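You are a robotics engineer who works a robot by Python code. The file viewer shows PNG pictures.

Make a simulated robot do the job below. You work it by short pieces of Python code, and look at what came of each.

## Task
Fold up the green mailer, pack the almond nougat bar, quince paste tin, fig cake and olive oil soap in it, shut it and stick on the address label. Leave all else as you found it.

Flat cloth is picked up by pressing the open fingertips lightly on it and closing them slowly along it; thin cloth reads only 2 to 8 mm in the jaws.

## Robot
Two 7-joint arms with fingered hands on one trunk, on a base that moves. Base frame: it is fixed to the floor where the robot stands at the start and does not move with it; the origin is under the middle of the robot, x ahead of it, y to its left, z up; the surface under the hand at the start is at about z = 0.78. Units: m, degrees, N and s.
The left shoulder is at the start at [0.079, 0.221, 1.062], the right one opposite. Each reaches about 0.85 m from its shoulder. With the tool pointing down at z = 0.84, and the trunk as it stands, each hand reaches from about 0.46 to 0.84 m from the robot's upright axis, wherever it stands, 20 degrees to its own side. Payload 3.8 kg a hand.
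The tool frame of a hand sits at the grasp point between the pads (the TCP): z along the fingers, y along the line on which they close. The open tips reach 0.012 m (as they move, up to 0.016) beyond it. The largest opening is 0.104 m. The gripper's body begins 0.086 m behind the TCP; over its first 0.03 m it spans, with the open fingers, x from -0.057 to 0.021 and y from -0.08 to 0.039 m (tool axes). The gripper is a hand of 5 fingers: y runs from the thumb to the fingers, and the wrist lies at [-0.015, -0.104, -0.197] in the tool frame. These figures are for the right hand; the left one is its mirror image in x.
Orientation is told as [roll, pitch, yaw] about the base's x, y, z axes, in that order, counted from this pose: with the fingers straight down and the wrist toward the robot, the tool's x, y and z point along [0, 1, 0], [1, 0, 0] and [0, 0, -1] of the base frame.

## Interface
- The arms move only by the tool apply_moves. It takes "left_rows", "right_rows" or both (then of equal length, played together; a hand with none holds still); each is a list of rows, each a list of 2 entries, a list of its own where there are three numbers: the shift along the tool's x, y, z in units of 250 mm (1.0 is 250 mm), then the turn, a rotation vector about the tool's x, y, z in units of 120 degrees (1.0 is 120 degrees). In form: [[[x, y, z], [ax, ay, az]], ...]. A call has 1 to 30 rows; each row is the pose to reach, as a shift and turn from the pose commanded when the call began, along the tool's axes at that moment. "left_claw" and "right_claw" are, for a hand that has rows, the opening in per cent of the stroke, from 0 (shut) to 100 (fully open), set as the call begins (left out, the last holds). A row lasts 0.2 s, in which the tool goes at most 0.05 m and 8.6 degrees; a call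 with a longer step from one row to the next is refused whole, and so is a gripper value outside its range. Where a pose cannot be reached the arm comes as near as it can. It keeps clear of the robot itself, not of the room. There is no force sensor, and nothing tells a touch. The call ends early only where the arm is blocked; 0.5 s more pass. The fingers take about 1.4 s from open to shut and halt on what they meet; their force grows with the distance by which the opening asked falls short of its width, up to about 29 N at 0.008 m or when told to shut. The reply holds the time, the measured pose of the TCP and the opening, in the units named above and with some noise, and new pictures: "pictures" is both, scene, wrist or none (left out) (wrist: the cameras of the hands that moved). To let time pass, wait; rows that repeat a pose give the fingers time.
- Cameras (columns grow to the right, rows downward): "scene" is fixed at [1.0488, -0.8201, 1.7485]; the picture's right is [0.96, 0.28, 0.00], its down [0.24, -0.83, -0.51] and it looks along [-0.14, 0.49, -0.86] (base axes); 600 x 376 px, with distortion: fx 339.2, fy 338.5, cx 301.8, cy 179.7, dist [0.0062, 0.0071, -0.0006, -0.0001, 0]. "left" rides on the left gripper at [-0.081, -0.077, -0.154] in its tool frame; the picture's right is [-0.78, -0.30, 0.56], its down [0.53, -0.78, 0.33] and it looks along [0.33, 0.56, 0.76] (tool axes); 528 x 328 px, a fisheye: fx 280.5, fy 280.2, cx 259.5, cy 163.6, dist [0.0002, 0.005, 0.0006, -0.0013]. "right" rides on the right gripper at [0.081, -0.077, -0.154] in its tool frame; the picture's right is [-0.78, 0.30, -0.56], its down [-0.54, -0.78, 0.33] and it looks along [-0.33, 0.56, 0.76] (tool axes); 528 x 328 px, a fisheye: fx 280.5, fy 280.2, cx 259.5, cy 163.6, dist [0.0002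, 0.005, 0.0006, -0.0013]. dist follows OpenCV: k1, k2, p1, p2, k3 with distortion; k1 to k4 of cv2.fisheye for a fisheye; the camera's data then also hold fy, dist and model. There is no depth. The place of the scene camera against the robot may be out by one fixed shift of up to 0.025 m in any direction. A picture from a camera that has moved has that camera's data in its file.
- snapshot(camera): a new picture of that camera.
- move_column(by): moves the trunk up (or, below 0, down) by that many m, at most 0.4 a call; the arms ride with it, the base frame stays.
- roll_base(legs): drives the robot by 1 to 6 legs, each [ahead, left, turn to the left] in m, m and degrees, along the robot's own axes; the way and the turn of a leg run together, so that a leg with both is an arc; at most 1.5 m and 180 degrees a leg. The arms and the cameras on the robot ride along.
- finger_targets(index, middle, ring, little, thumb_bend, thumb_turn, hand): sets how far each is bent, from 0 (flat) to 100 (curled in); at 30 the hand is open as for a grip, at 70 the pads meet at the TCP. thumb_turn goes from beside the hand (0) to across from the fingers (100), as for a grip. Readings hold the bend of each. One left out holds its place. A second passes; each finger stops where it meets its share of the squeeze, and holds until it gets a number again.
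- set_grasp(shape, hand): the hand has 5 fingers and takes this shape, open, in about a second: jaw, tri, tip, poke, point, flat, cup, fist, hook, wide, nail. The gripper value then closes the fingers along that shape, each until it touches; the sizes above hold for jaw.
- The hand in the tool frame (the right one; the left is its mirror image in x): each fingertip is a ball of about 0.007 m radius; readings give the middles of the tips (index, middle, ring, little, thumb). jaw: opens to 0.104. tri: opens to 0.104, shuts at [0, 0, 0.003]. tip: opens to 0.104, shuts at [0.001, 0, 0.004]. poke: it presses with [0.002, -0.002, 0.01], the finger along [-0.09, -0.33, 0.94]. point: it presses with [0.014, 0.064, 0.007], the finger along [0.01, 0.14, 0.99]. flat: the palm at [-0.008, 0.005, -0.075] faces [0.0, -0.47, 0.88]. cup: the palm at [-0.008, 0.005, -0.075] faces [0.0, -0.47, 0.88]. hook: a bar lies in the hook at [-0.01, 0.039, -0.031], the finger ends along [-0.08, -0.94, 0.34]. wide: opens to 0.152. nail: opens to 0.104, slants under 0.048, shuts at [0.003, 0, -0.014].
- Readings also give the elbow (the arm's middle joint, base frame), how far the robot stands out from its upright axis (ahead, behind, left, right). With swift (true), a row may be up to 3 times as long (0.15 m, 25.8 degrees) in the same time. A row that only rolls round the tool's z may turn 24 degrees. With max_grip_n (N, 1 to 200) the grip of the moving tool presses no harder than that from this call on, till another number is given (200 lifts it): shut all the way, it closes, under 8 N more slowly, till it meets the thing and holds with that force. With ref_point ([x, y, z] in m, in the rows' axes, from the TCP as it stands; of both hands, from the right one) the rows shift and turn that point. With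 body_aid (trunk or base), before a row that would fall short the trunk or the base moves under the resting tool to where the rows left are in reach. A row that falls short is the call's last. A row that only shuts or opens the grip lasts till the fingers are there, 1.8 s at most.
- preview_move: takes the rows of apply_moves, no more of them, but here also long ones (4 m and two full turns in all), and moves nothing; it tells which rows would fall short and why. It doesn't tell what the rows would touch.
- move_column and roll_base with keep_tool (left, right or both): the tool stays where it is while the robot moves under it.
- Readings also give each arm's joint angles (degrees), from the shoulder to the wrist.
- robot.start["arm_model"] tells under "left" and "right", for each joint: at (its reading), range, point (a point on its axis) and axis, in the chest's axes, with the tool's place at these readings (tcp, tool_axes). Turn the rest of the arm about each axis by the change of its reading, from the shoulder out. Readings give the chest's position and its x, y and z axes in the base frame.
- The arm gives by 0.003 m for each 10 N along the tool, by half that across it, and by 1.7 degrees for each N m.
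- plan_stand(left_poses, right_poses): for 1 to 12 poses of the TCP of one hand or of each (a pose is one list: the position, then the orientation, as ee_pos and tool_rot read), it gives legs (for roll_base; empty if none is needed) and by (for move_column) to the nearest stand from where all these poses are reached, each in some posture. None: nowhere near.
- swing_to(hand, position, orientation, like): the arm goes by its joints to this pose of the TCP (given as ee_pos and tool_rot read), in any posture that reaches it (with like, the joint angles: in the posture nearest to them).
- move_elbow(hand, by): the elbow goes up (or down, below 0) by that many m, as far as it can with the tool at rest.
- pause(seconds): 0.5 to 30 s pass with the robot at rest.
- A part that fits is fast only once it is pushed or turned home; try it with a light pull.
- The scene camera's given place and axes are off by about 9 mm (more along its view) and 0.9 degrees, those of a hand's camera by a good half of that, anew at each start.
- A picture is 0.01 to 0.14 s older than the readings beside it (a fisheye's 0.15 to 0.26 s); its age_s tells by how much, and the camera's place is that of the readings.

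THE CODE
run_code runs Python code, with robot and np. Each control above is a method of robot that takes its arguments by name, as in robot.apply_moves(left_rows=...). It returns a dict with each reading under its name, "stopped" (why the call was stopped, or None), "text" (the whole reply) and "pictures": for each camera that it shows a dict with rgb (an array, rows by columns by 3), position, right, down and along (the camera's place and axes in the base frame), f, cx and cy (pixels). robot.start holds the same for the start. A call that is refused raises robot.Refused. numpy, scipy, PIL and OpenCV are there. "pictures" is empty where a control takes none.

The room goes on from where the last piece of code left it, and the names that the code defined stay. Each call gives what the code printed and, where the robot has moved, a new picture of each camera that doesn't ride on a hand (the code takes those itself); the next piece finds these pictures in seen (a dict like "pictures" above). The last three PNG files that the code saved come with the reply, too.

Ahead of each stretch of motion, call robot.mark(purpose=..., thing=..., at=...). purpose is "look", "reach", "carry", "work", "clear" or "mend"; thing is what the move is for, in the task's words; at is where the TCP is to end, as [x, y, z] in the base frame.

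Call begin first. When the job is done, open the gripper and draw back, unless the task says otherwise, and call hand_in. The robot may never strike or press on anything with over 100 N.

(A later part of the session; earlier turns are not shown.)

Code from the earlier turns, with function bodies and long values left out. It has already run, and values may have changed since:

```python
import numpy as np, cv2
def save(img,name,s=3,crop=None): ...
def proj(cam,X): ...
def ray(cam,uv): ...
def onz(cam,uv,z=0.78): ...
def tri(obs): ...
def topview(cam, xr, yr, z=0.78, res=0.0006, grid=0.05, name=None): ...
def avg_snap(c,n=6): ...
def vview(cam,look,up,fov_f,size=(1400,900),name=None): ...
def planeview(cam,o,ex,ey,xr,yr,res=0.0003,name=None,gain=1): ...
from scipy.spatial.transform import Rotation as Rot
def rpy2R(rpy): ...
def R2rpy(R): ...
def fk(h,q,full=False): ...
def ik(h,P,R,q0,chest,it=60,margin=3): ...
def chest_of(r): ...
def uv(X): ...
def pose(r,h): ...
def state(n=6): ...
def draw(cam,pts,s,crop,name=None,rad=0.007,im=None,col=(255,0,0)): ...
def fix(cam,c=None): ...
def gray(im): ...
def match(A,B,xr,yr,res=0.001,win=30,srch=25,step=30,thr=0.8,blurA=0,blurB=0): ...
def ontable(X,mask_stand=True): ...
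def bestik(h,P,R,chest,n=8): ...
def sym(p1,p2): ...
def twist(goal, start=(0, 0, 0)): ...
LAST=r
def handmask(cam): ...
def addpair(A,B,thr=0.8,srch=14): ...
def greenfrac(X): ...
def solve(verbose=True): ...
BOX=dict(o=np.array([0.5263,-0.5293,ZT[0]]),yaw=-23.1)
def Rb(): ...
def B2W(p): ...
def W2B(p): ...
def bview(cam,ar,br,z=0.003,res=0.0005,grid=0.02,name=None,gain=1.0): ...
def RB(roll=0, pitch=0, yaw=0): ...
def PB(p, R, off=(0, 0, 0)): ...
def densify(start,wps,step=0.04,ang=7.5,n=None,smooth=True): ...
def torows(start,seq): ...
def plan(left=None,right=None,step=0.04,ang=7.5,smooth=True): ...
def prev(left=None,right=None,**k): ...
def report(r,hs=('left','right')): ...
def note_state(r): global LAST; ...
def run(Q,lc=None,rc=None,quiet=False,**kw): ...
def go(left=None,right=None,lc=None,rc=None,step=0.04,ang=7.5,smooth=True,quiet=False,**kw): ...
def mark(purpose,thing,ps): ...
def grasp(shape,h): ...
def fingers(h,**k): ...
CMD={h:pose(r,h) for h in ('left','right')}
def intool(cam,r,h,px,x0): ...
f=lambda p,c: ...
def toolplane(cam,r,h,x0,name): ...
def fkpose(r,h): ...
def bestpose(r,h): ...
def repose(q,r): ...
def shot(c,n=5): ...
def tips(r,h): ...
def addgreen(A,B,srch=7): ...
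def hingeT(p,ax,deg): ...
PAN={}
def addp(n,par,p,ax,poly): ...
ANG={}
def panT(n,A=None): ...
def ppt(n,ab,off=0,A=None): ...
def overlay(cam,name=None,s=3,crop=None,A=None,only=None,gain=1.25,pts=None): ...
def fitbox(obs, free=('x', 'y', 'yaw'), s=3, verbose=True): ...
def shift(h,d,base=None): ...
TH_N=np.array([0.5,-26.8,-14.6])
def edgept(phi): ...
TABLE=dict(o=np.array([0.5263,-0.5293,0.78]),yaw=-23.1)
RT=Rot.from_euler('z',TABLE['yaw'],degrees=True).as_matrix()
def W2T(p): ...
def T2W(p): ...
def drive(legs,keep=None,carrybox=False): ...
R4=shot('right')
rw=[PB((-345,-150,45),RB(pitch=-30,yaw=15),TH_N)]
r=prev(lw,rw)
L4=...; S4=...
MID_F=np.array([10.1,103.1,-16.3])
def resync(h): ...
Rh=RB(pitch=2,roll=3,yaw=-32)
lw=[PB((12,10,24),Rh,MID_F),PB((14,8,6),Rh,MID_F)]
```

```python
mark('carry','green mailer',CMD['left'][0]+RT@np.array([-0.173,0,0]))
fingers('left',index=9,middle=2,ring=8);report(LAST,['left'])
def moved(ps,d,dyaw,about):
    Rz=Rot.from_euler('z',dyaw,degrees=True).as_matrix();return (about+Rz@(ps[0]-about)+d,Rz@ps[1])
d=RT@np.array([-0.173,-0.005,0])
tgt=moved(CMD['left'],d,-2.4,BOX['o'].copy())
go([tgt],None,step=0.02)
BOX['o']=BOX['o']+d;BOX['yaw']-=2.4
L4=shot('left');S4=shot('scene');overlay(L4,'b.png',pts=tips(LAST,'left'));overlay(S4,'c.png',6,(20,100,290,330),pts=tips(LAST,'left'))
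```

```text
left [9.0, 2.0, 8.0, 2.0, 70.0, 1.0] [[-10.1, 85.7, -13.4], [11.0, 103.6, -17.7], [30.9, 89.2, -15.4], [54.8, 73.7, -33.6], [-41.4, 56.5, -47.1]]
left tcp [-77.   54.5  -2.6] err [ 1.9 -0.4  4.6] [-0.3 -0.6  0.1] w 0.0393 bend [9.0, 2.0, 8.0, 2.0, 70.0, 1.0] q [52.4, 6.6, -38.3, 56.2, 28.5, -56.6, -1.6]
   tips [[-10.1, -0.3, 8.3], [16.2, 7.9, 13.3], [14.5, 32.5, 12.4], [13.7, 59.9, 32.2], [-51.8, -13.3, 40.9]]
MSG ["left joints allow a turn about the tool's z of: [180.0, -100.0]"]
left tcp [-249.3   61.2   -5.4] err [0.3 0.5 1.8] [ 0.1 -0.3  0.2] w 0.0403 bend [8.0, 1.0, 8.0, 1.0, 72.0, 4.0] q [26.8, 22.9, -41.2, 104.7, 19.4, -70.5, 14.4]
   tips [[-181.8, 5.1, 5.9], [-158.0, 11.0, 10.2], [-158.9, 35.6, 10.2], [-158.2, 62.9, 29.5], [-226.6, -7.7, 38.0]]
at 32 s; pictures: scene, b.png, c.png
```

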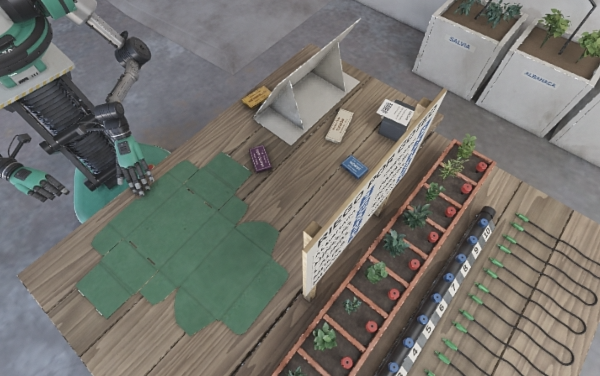

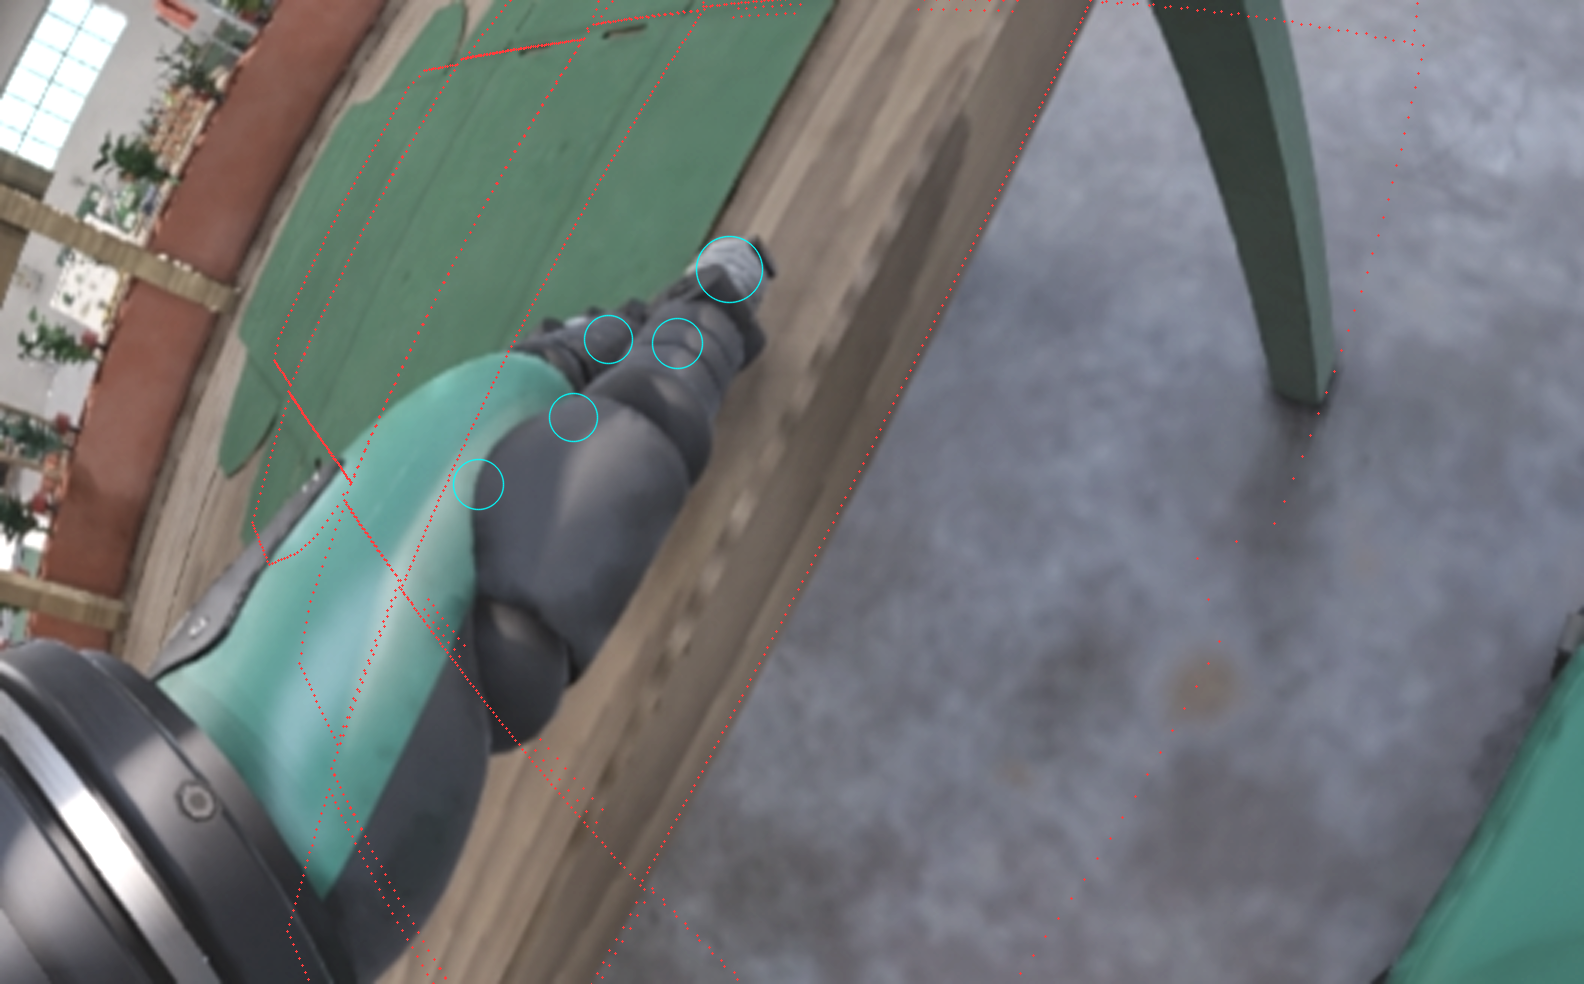

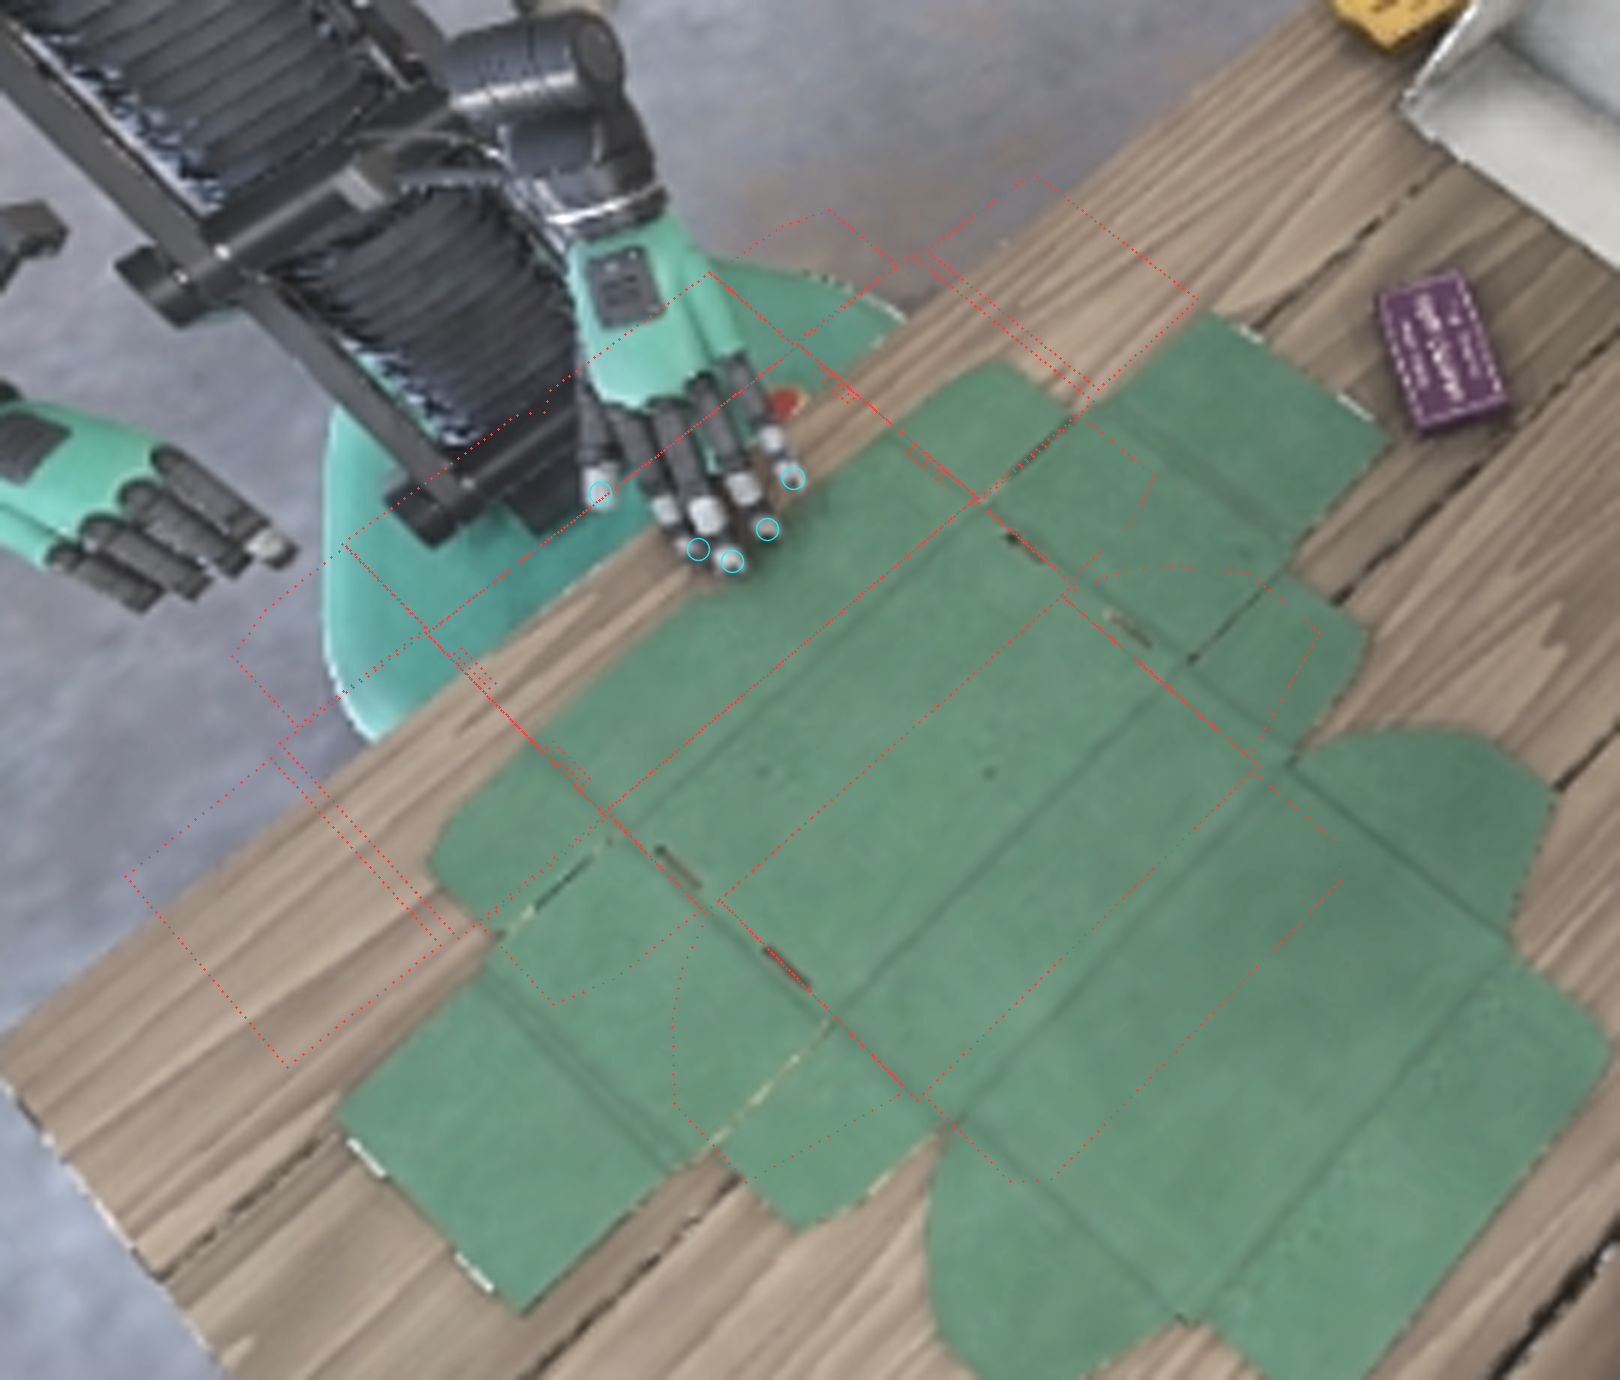

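```python
BOX['o'][:]=[0.5374,-0.5314,0.7785];BOX['yaw']=-20.6;ZM=1.8;TABLE['o'][2]=0.7785
for n in PAN:PAN[n][3][:,2]=ZM
def RTo(roll=0,pitch=0,yaw=0): return RB(roll,pitch,yaw+TABLE['yaw']-BOX['yaw'])
def PT(p,R,off=(0,0,0)): return (T2W(p)-R@(np.array(off,float)/1000),R)
IDX_N={'right':np.array([1.3,27.2,-12.8]),'left':np.array([-1.3,27.2,-12.8])}
lw=[shift('left',(5,15,25)),PT((-90,225,75),RTo(pitch=5),IDX_N['left'])]
rw=[PT((-90,-250,75),RTo(pitch=5),IDX_N['right'])]
r=prev(lw,rw)
if 'every row is in reach' in r['text']:
    mark('mend','green mailer',PT((110,245,8),RTo(pitch=10),IDX_N['left']))
    go(lw,rw)
    grasp('nail','left')
    drive([[0.17,0,1.4]])
    lw=[PT((108,240,40),RTo(pitch=10),IDX_N['left']),PT((108,240,16),RTo(pitch=10),IDX_N['left'])]
    rw=[PT((116,-250,40),RTo(pitch=10),IDX_N['right']),PT((116,-250,16),RTo(pitch=10),IDX_N['right'])]
    prev(lw,rw)
S4=shot('scene');overlay(S4,'c.png',6,(20,100,290,330),pts=[lw[-1][0],rw[-1][0]])
```

```text
7 rows: every row is in reach
left fingertips at the last pose, as now bent (base frame): [[0.584, -0.316, 0.851], [0.608, -0.306, 0.852], [0.602, -0.281, 0.852], [0.599, -0.254, 0.872], [0.546, -0.336, 0.886]]
right fingertips at the last pose, as now bent (base frame): [[0.342, -0.725, 0.853], [0.313, -0.723, 0.889], [0.304, -0.737, 0.897], [0.3, -0.747, 0.905], [0.293, -0.703, 0.859]]
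MSG ["left joints allow a turn about the tool's z of: [90.0, -100.0]", "right joints allow a turn about the tool's z of: [100.0, -80.0]"]
left tcp [-120.   227.8   67.4] err [-0.7 -1.5  2.8] [ 0.1 -0.  -0.1] w 0.0395 bend [9.0, 2.0, 8.0, 2.0, 73.0, 5.0] q [39.8, 25.8, -24.0, 88.2, 23.7, -79.8, 22.4]
   tips [[-32.6, 214.5, 74.1], [-15.2, 234.3, 76.0], [-28.9, 254.7, 75.7], [-40.7, 278.4, 94.4], [-61.9, 183.9, 109.3]]
right tcp [-139.3 -247.2   64.5] err [ 0.9  0.6 -0.1] [-0.1 -0.1  0. ] w 0.0404 bend [64.0, 93.0, 95.0, 96.0, 43.0, 100.0] q [55.3, 42.9, -50.1, 83.1, 44.9, -66.2, 29.4]
   tips [[-111.7, -246.4, 75.7], [-139.6, -256.5, 112.4], [-143.5, -271.8, 120.3], [-143.5, -282.3, 127.9], [-166.8, -243.9, 83.5]]
left nail [31.0, 90.0, 91.0, 92.0, 32.0, 91.0] [[0.5, 58.1, 1.8], [9.0, -3.8, -41.9], [25.0, -7.7, -48.6], [37.0, -8.7, -54.9], [-8.4, -52.5, 4.4]] 0.0931
base [  0.0214  -0.2957 -23.    ] T [-556.   17.    2.] None
left tcp [ 42.3 234.4  67.5] err [-5.4 -4.1  2.9] [ 0.1 -0.  -0. ] w 0.0911 bend [31.0, 93.0, 95.0, 96.0, 34.0, 97.0] q [39.8, 25.8, -24.0, 88.2, 23.7, -79.8, 22.4]
   tips [[99.5, 233.5, 60.7], [42.3, 243.1, 115.1], [40.5, 259.2, 122.8], [39.4, 270.7, 130.2], [-17.8, 234.5, 72.5]]
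right tcp [  35.  -239.4   64.5] err [-3.6 -0.4 -0.1] [-0.1 -0.2  0.2] w 0.0404 bend [64.0, 93.0, 95.0, 96.0, 43.0, 100.0] q [55.2, 42.9, -50.1, 83.1, 44.9, -66.1, 29.4]
   tips [[62.7, -239.1, 75.4], [35.0, -249.9, 112.1], [31.5, -265.4, 120.0], [31.8, -275.8, 127.6], [7.5, -238.1, 83.2]]
2 rows: every row is in reach
left fingertips at the last pose, as now bent (base frame): [[0.74, -0.364, 0.777], [0.695, -0.334, 0.837], [0.699, -0.319, 0.845], [0.704, -0.309, 0.852], [0.632, -0.319, 0.799]]
right fingertips at the last pose, as now bent (base frame): [[0.531, -0.806, 0.795], [0.504, -0.805, 0.834], [0.497, -0.819, 0.843], [0.493, -0.83, 0.85], [0.482, -0.784, 0.807]]
at 40 s; pictures: scene, c.png
```

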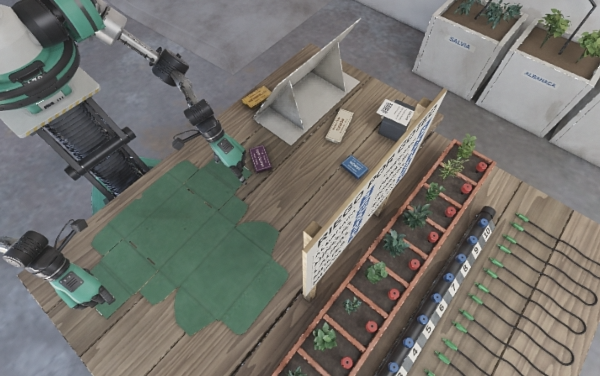

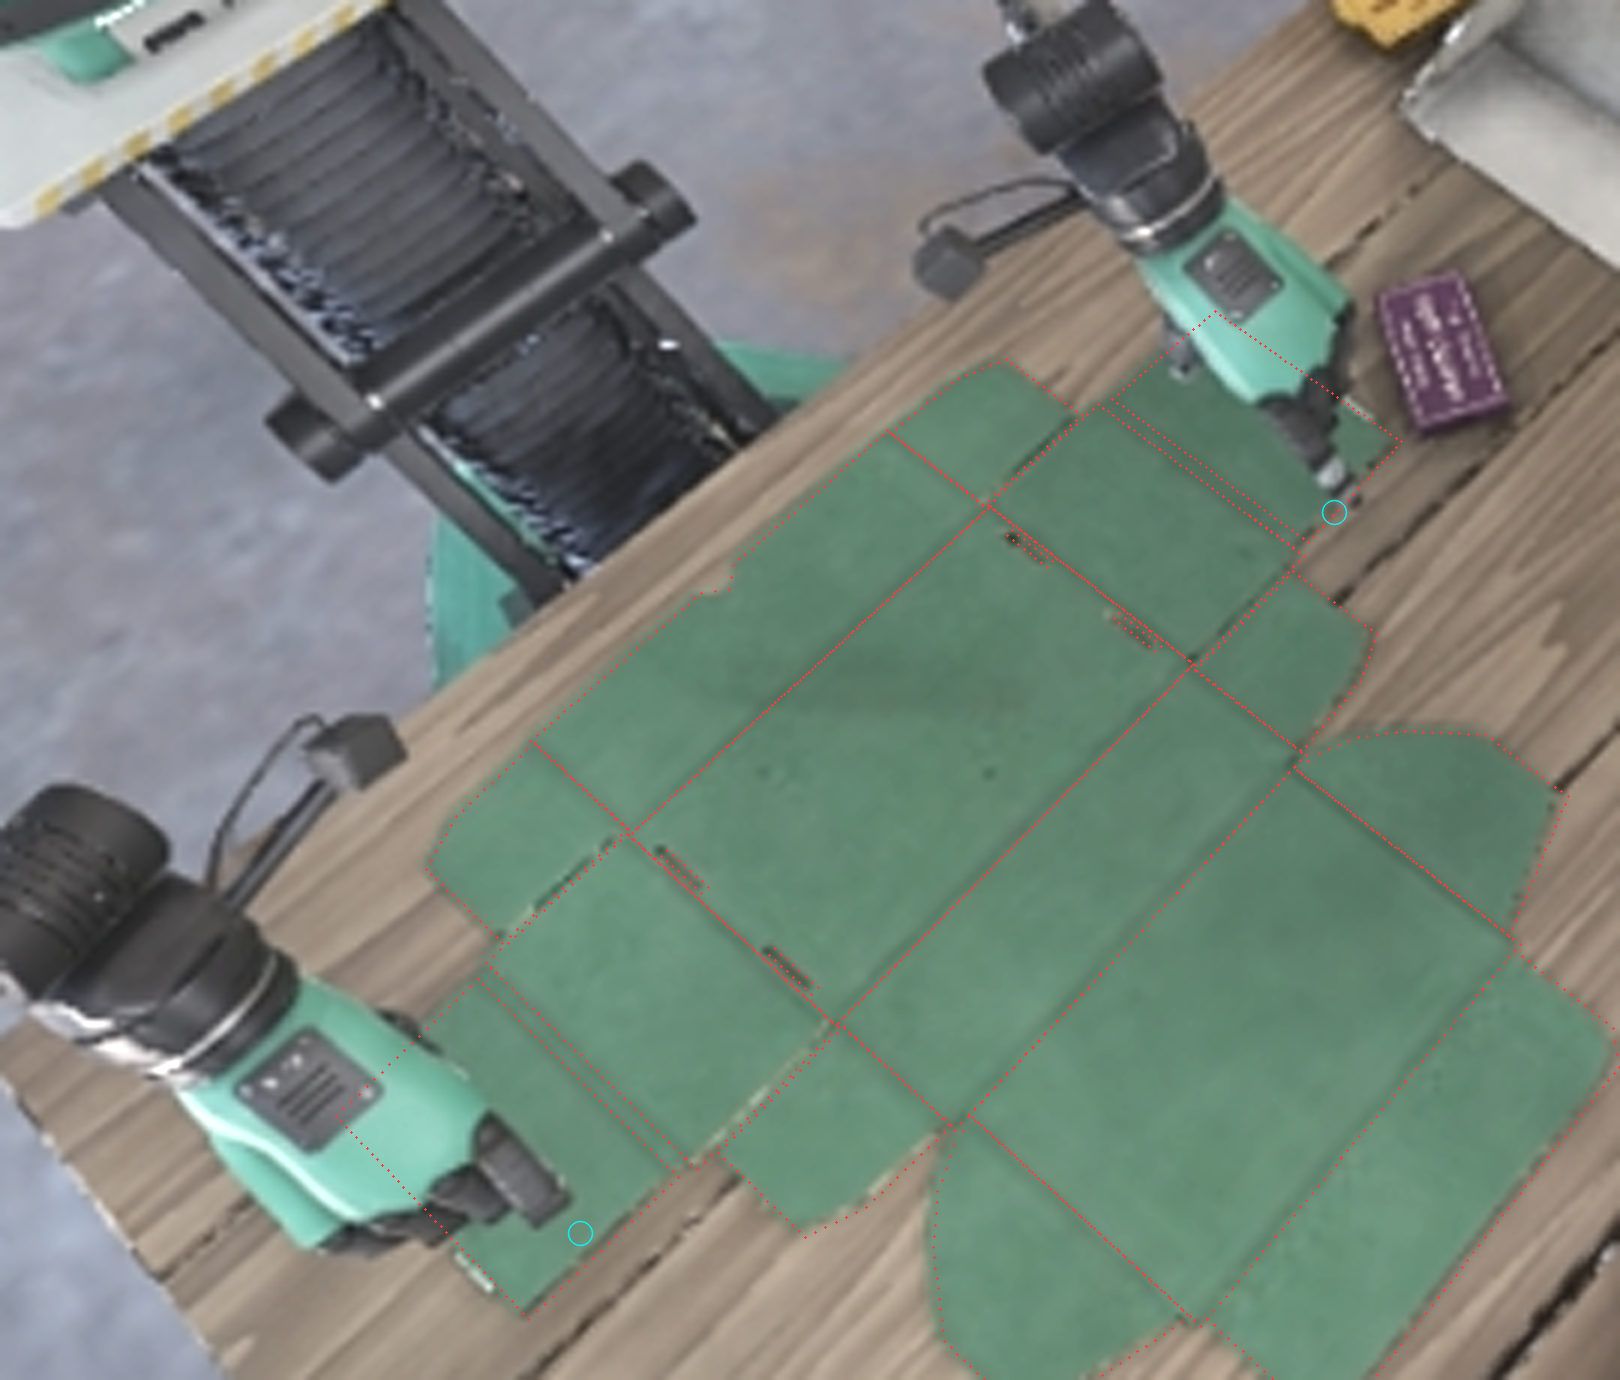

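```python
resync('left');resync('right')
lw=[PT((100,240,48),RTo(pitch=10),IDX_N['left']),PT((108,240,28),RTo(pitch=10),IDX_N['left']),PT((108,240,9),RTo(pitch=10),IDX_N['left'])]
rw=[PT((110,-250,48),RTo(pitch=10),IDX_N['right']),PT((116,-250,28),RTo(pitch=10),IDX_N['right']),PT((116,-250,9),RTo(pitch=10),IDX_N['right'])]
mark('reach','green mailer',lw[-1])
go(lw,rw,lc=38,step=0.012)
print(LAST['left_fingertips'],W2T(tips(LAST,'left')[0]),W2T(tips(LAST,'right')[0]))
R4=shot('right');L4=shot('left');overlay(R4,'a.png',pts=tips(LAST,'right')[[0,4]]);overlay(L4,'b.png',pts=tips(LAST,'left')[[0,4]])
```

```text
MSG ["left joints allow a turn about the tool's z of: [50.0, -70.0]", "right joints allow a turn about the tool's z of: [70.0, -40.0]"]
left tcp [ 79.8 235.7   2.5] err [1.4 0.1 1.4] [ 0.1 -0.1  0.3] w 0.0397 bend [65.0, 93.0, 95.0, 96.0, 43.0, 100.0] q [47.3, 19.3, -26.7, 64.4, 24.4, -70.6, 15.1]
   tips [[108.6, 233.2, 9.8], [84.4, 245.1, 49.9], [83.5, 261.2, 57.8], [83.3, 272.7, 65.3], [54.1, 236.0, 22.0]]
right tcp [  64.  -256.7    2.1] err [-0.8  0.1  1. ] [ 0.2 -0.1 -0.2] w 0.0404 bend [64.0, 93.0, 95.0, 96.0, 43.0, 100.0] q [58.2, 32.4, -51.5, 59.9, 46.3, -60.8, 20.3]
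   tips [[93.0, -256.8, 9.0], [68.3, -267.0, 47.9], [65.1, -282.4, 56.1], [65.7, -292.9, 63.6], [38.8, -254.1, 21.7]]
[[-0.002, 0.0274, -0.0122], [0.0091, -0.0038, -0.0474], [0.0251, -0.0066, -0.0549], [0.0366, -0.0085, -0.0621], [-0.0013, -0.0284, -0.0148]] [109.33942866 240.12617703   9.83710869] [ 115.11399937 -250.05559433    9.00699864]
at 43 s; pictures: scene, a.png, b.png
```

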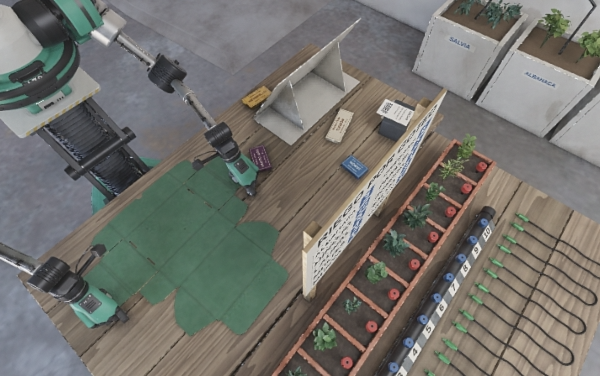

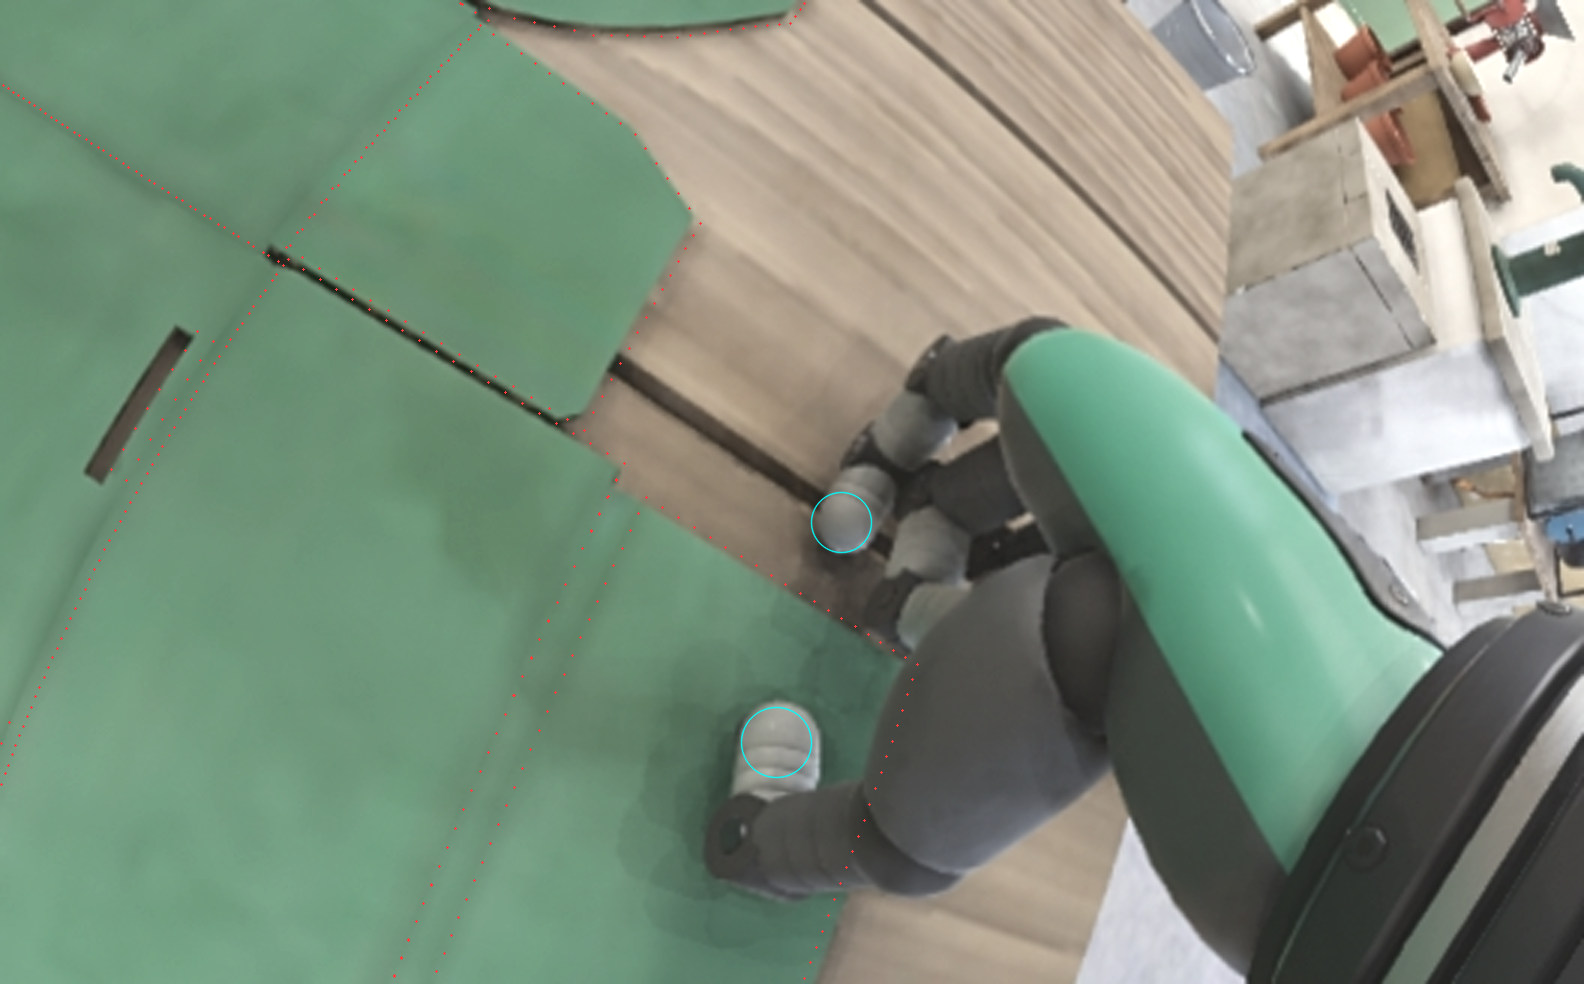

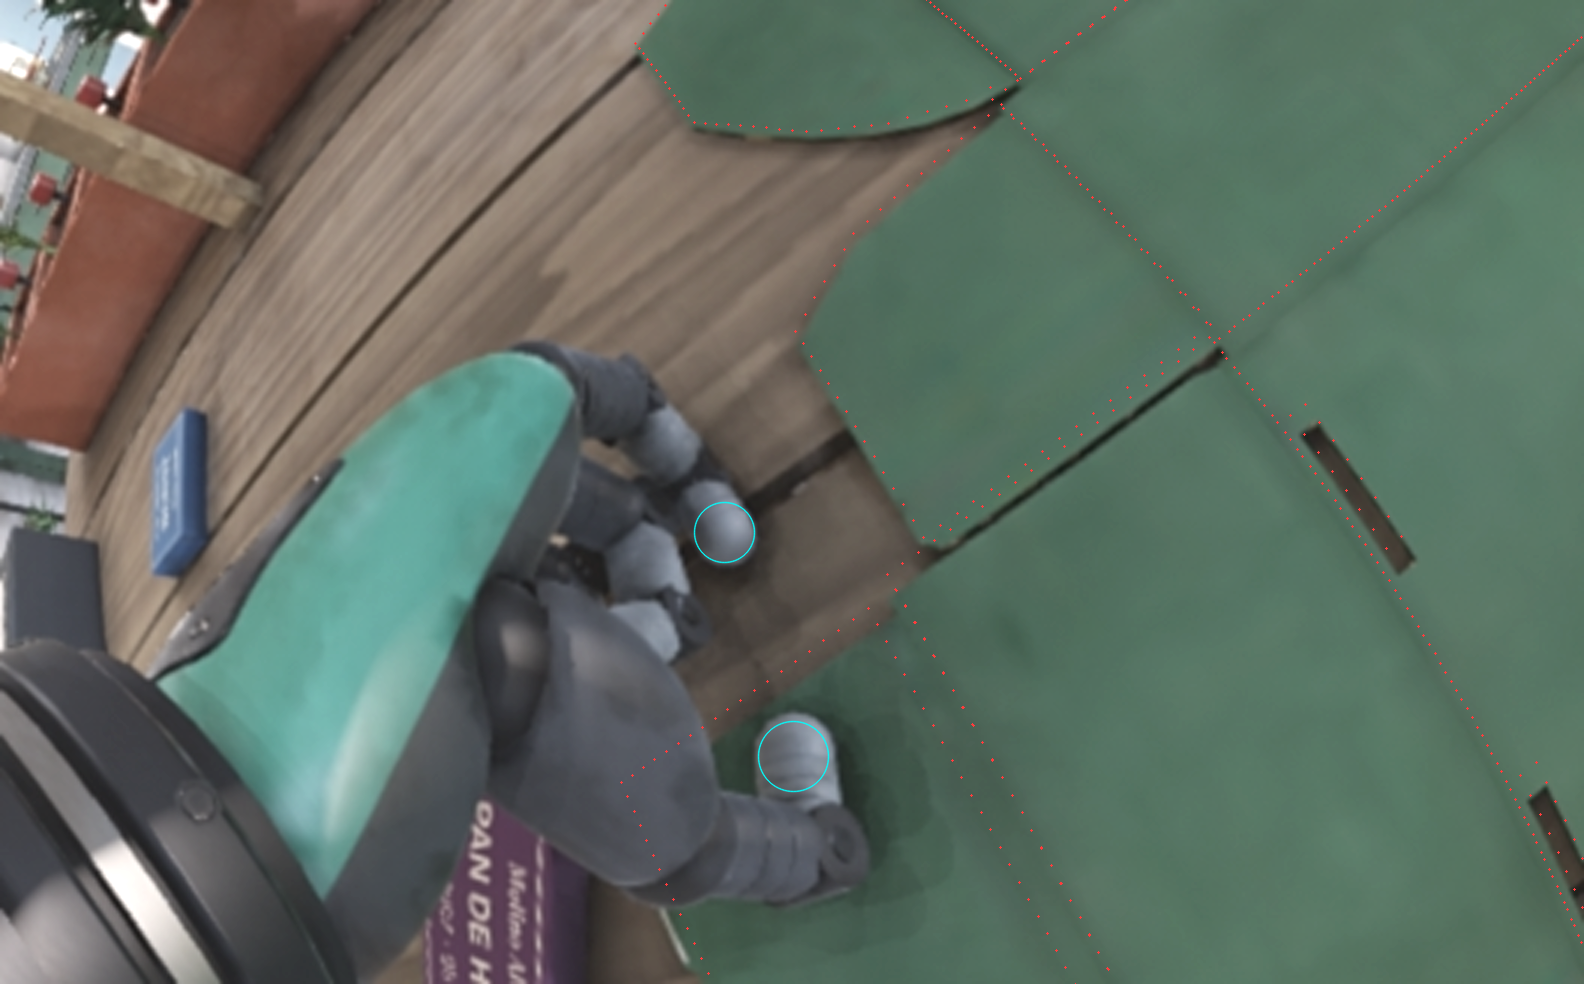

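```python
lw=[PT((95,240,7.8),RTo(pitch=10),IDX_N['left']),PT((45,240,7.8),RTo(pitch=10),IDX_N['left'])]
rw=[PT((103,-250,7.8),RTo(pitch=10),IDX_N['right']),PT((45,-250,7.8),RTo(pitch=10),IDX_N['right'])]
mark('carry','green mailer',lw[-1])
go(lw,rw,step=0.012)
BOX['o']=T2W((45-82,0,0));BOX['yaw']=-23.1
R4=shot('right');L4=shot('left');overlay(R4,'a.png',pts=tips(LAST,'right')[[0,4]]);overlay(L4,'b.png',pts=tips(LAST,'left')[[0,4]])
```

```text
MSG ["left joints allow a turn about the tool's z of: [80.0, -100.0]", "right joints allow a turn about the tool's z of: [100.0, -80.0]"]
left tcp [ 13.6 238.    1.3] err [-1.7 -0.4  1.4] [ 0.1 -0.1  0.3] w 0.0408 bend [65.0, 93.0, 95.0, 96.0, 43.0, 100.0] q [34.3, 25.8, -24.5, 85.5, 24.2, -76.4, 20.7]
   tips [[43.4, 235.6, 10.2], [18.8, 247.4, 48.7], [18.0, 263.4, 56.6], [17.8, 274.9, 64.0], [-11.4, 238.2, 20.8]]
right tcp [  -4.4 -254.9    0.9] err [ 1.7 -1.2  1. ] [ 0.2 -0.1 -0.2] w 0.0405 bend [65.0, 93.0, 95.0, 96.0, 43.0, 100.0] q [47.8, 44.7, -49.7, 83.4, 44.4, -64.1, 30.6]
   tips [[23.9, -254.9, 9.4], [-0.1, -264.9, 47.7], [-3.3, -280.3, 55.9], [-2.7, -290.9, 63.4], [-29.6, -252.0, 21.4]]
at 45 s; pictures: scene, a.png, b.png
```

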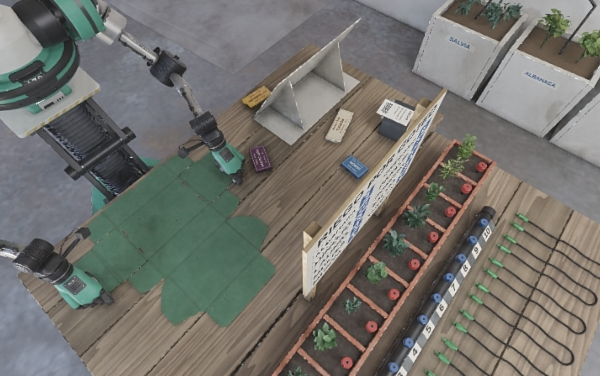

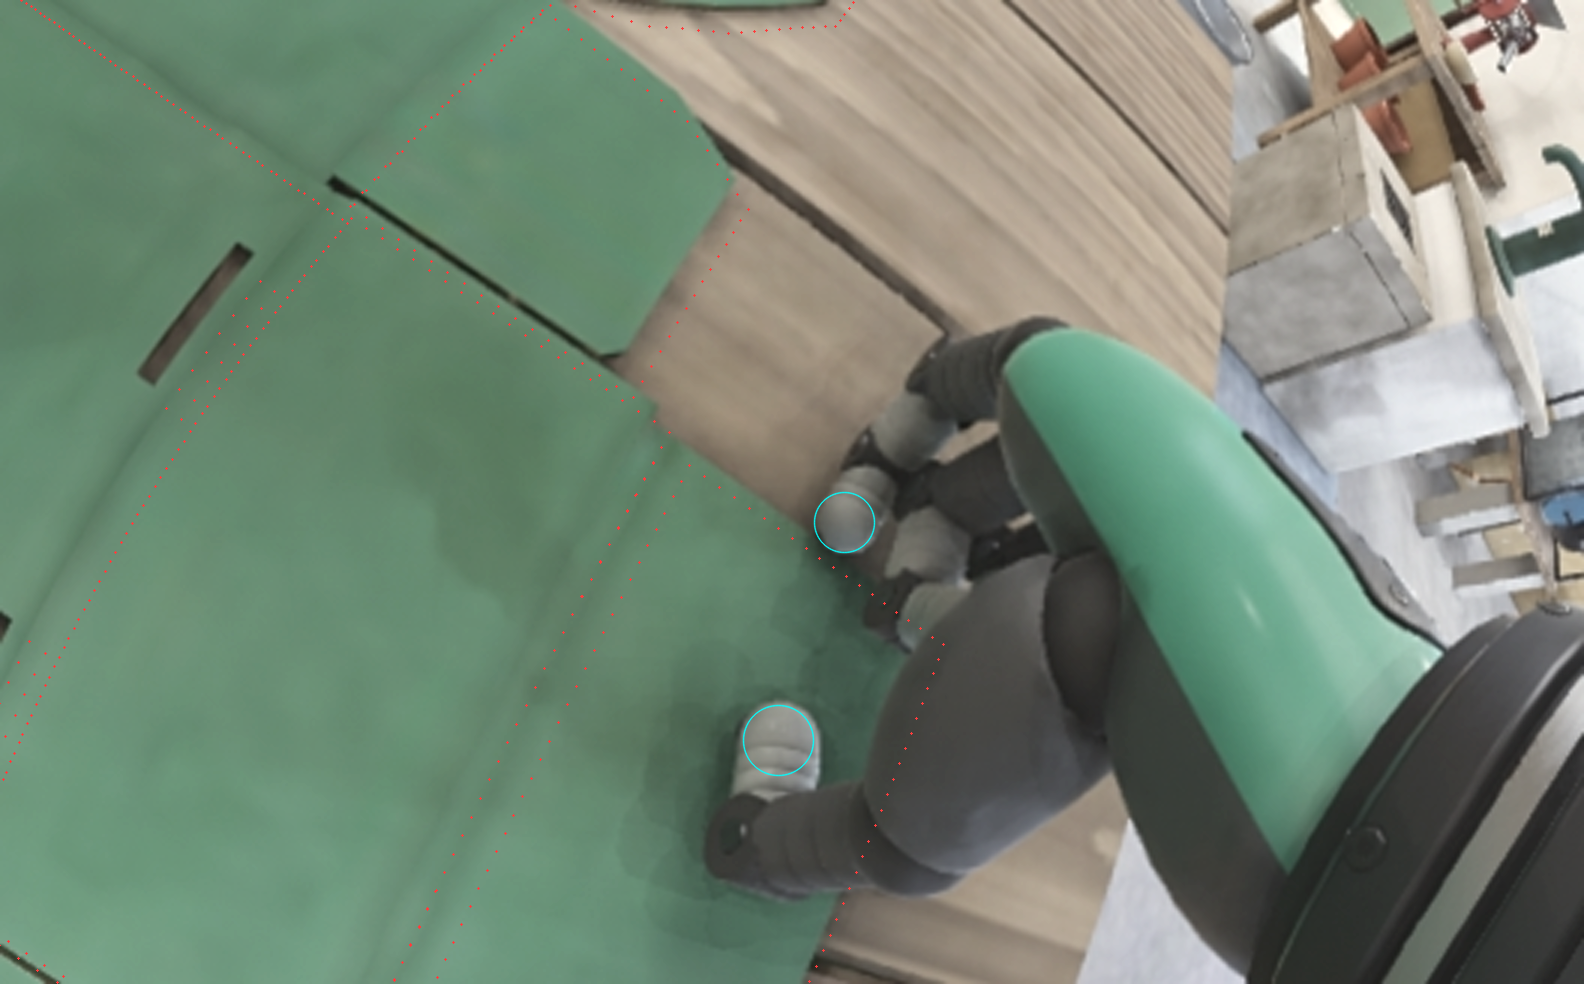

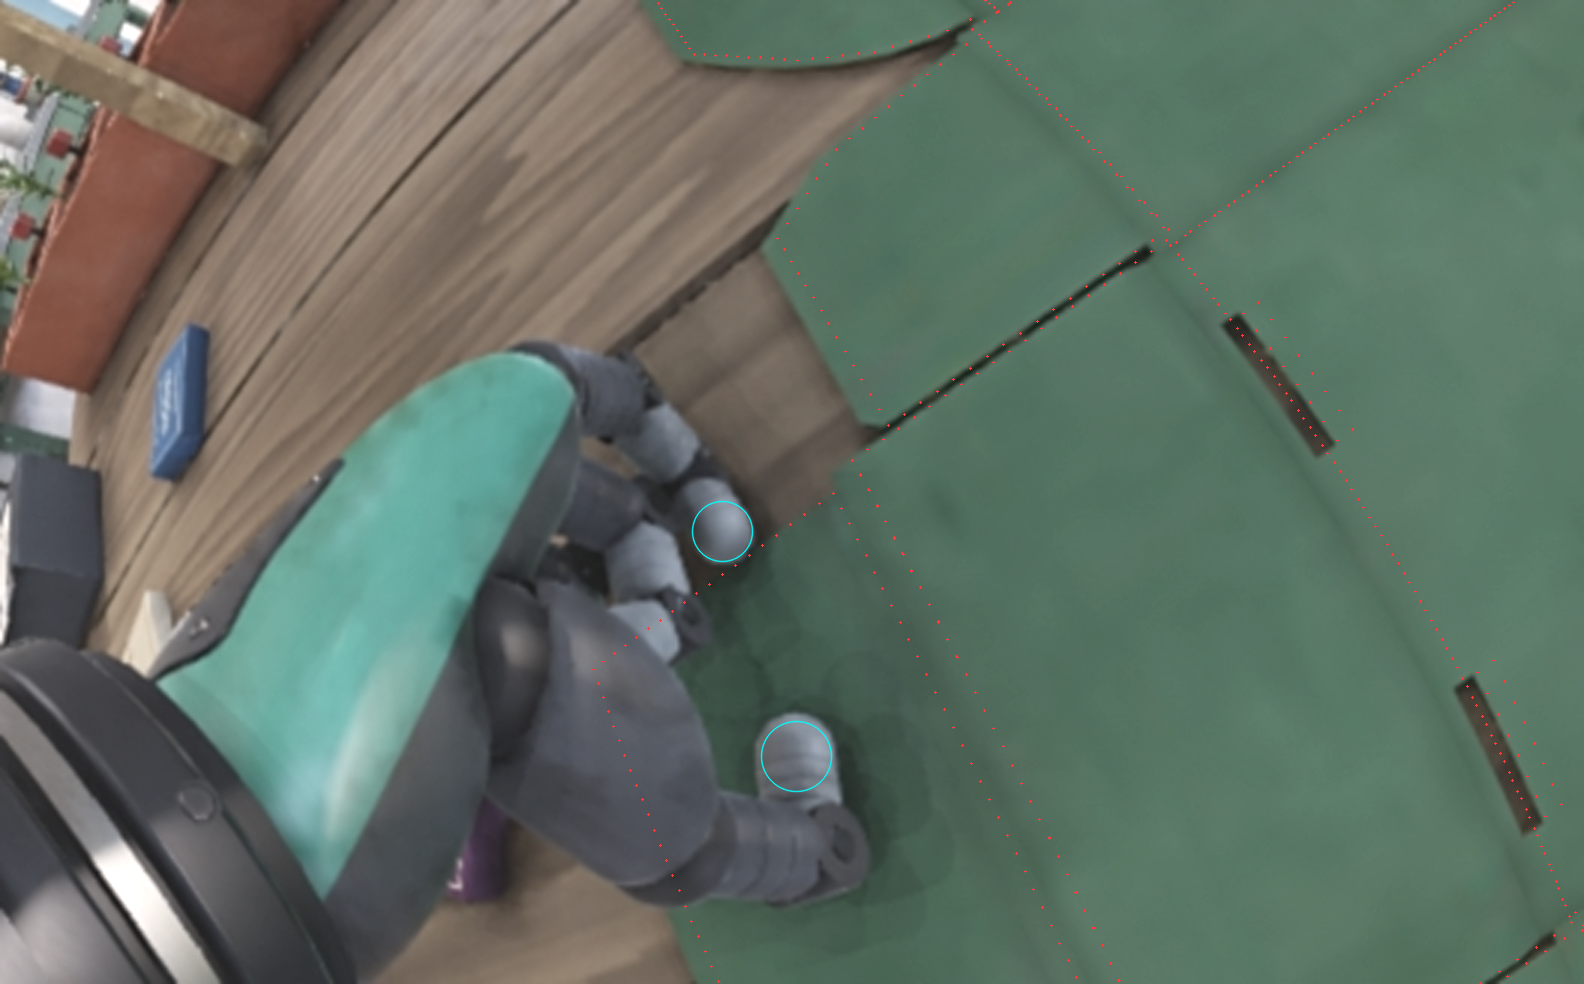

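```python
BOX['o']=T2W((-34,5,0));BOX['yaw']=-22.9
mark('carry','green mailer',CMD['left'][0]+RT@np.array([-0.13,0,0]))
drive([[-0.13,0,0]],carrybox=True)
R4=shot('right');L4=shot('left');S4=shot('scene');overlay(R4,'a.png',pts=tips(LAST,'right')[[0,4]]);overlay(L4,'b.png',pts=tips(LAST,'left')[[0,4]]);overlay(S4,'c.png',6,(20,100,290,330))
```

```text
base [ -0.1013  -0.2442 -23.2   ] T [-689.   16.    2.] None
left tcp [ 48.1 239.3   0.8] err [-2.7  3.2  0.9] [ 0.  -0.3  0.6] w 0.0405 bend [65.0, 93.0, 95.0, 96.0, 43.0, 100.0] q [34.3, 25.9, -24.5, 85.7, 24.2, -76.3, 20.8]
   tips [[77.1, 238.1, 11.3], [52.2, 248.2, 49.2], [50.6, 264.2, 57.1], [49.9, 275.7, 64.5], [22.6, 237.6, 21.2]]
right tcp [  51.9 -255.1    2.3] err [2.8 1.4 2.4] [ 0.1 -0.3  0.2] w 0.0411 bend [66.0, 93.0, 95.0, 96.0, 43.0, 100.0] q [47.8, 44.8, -49.6, 83.5, 44.4, -64.1, 30.6]
   tips [[79.8, -253.5, 12.4], [56.2, -265.3, 49.1], [53.6, -280.8, 57.2], [54.7, -291.3, 64.7], [26.2, -253.7, 22.7]]
at 47 s; pictures: scene, a.png, b.png, c.png
```

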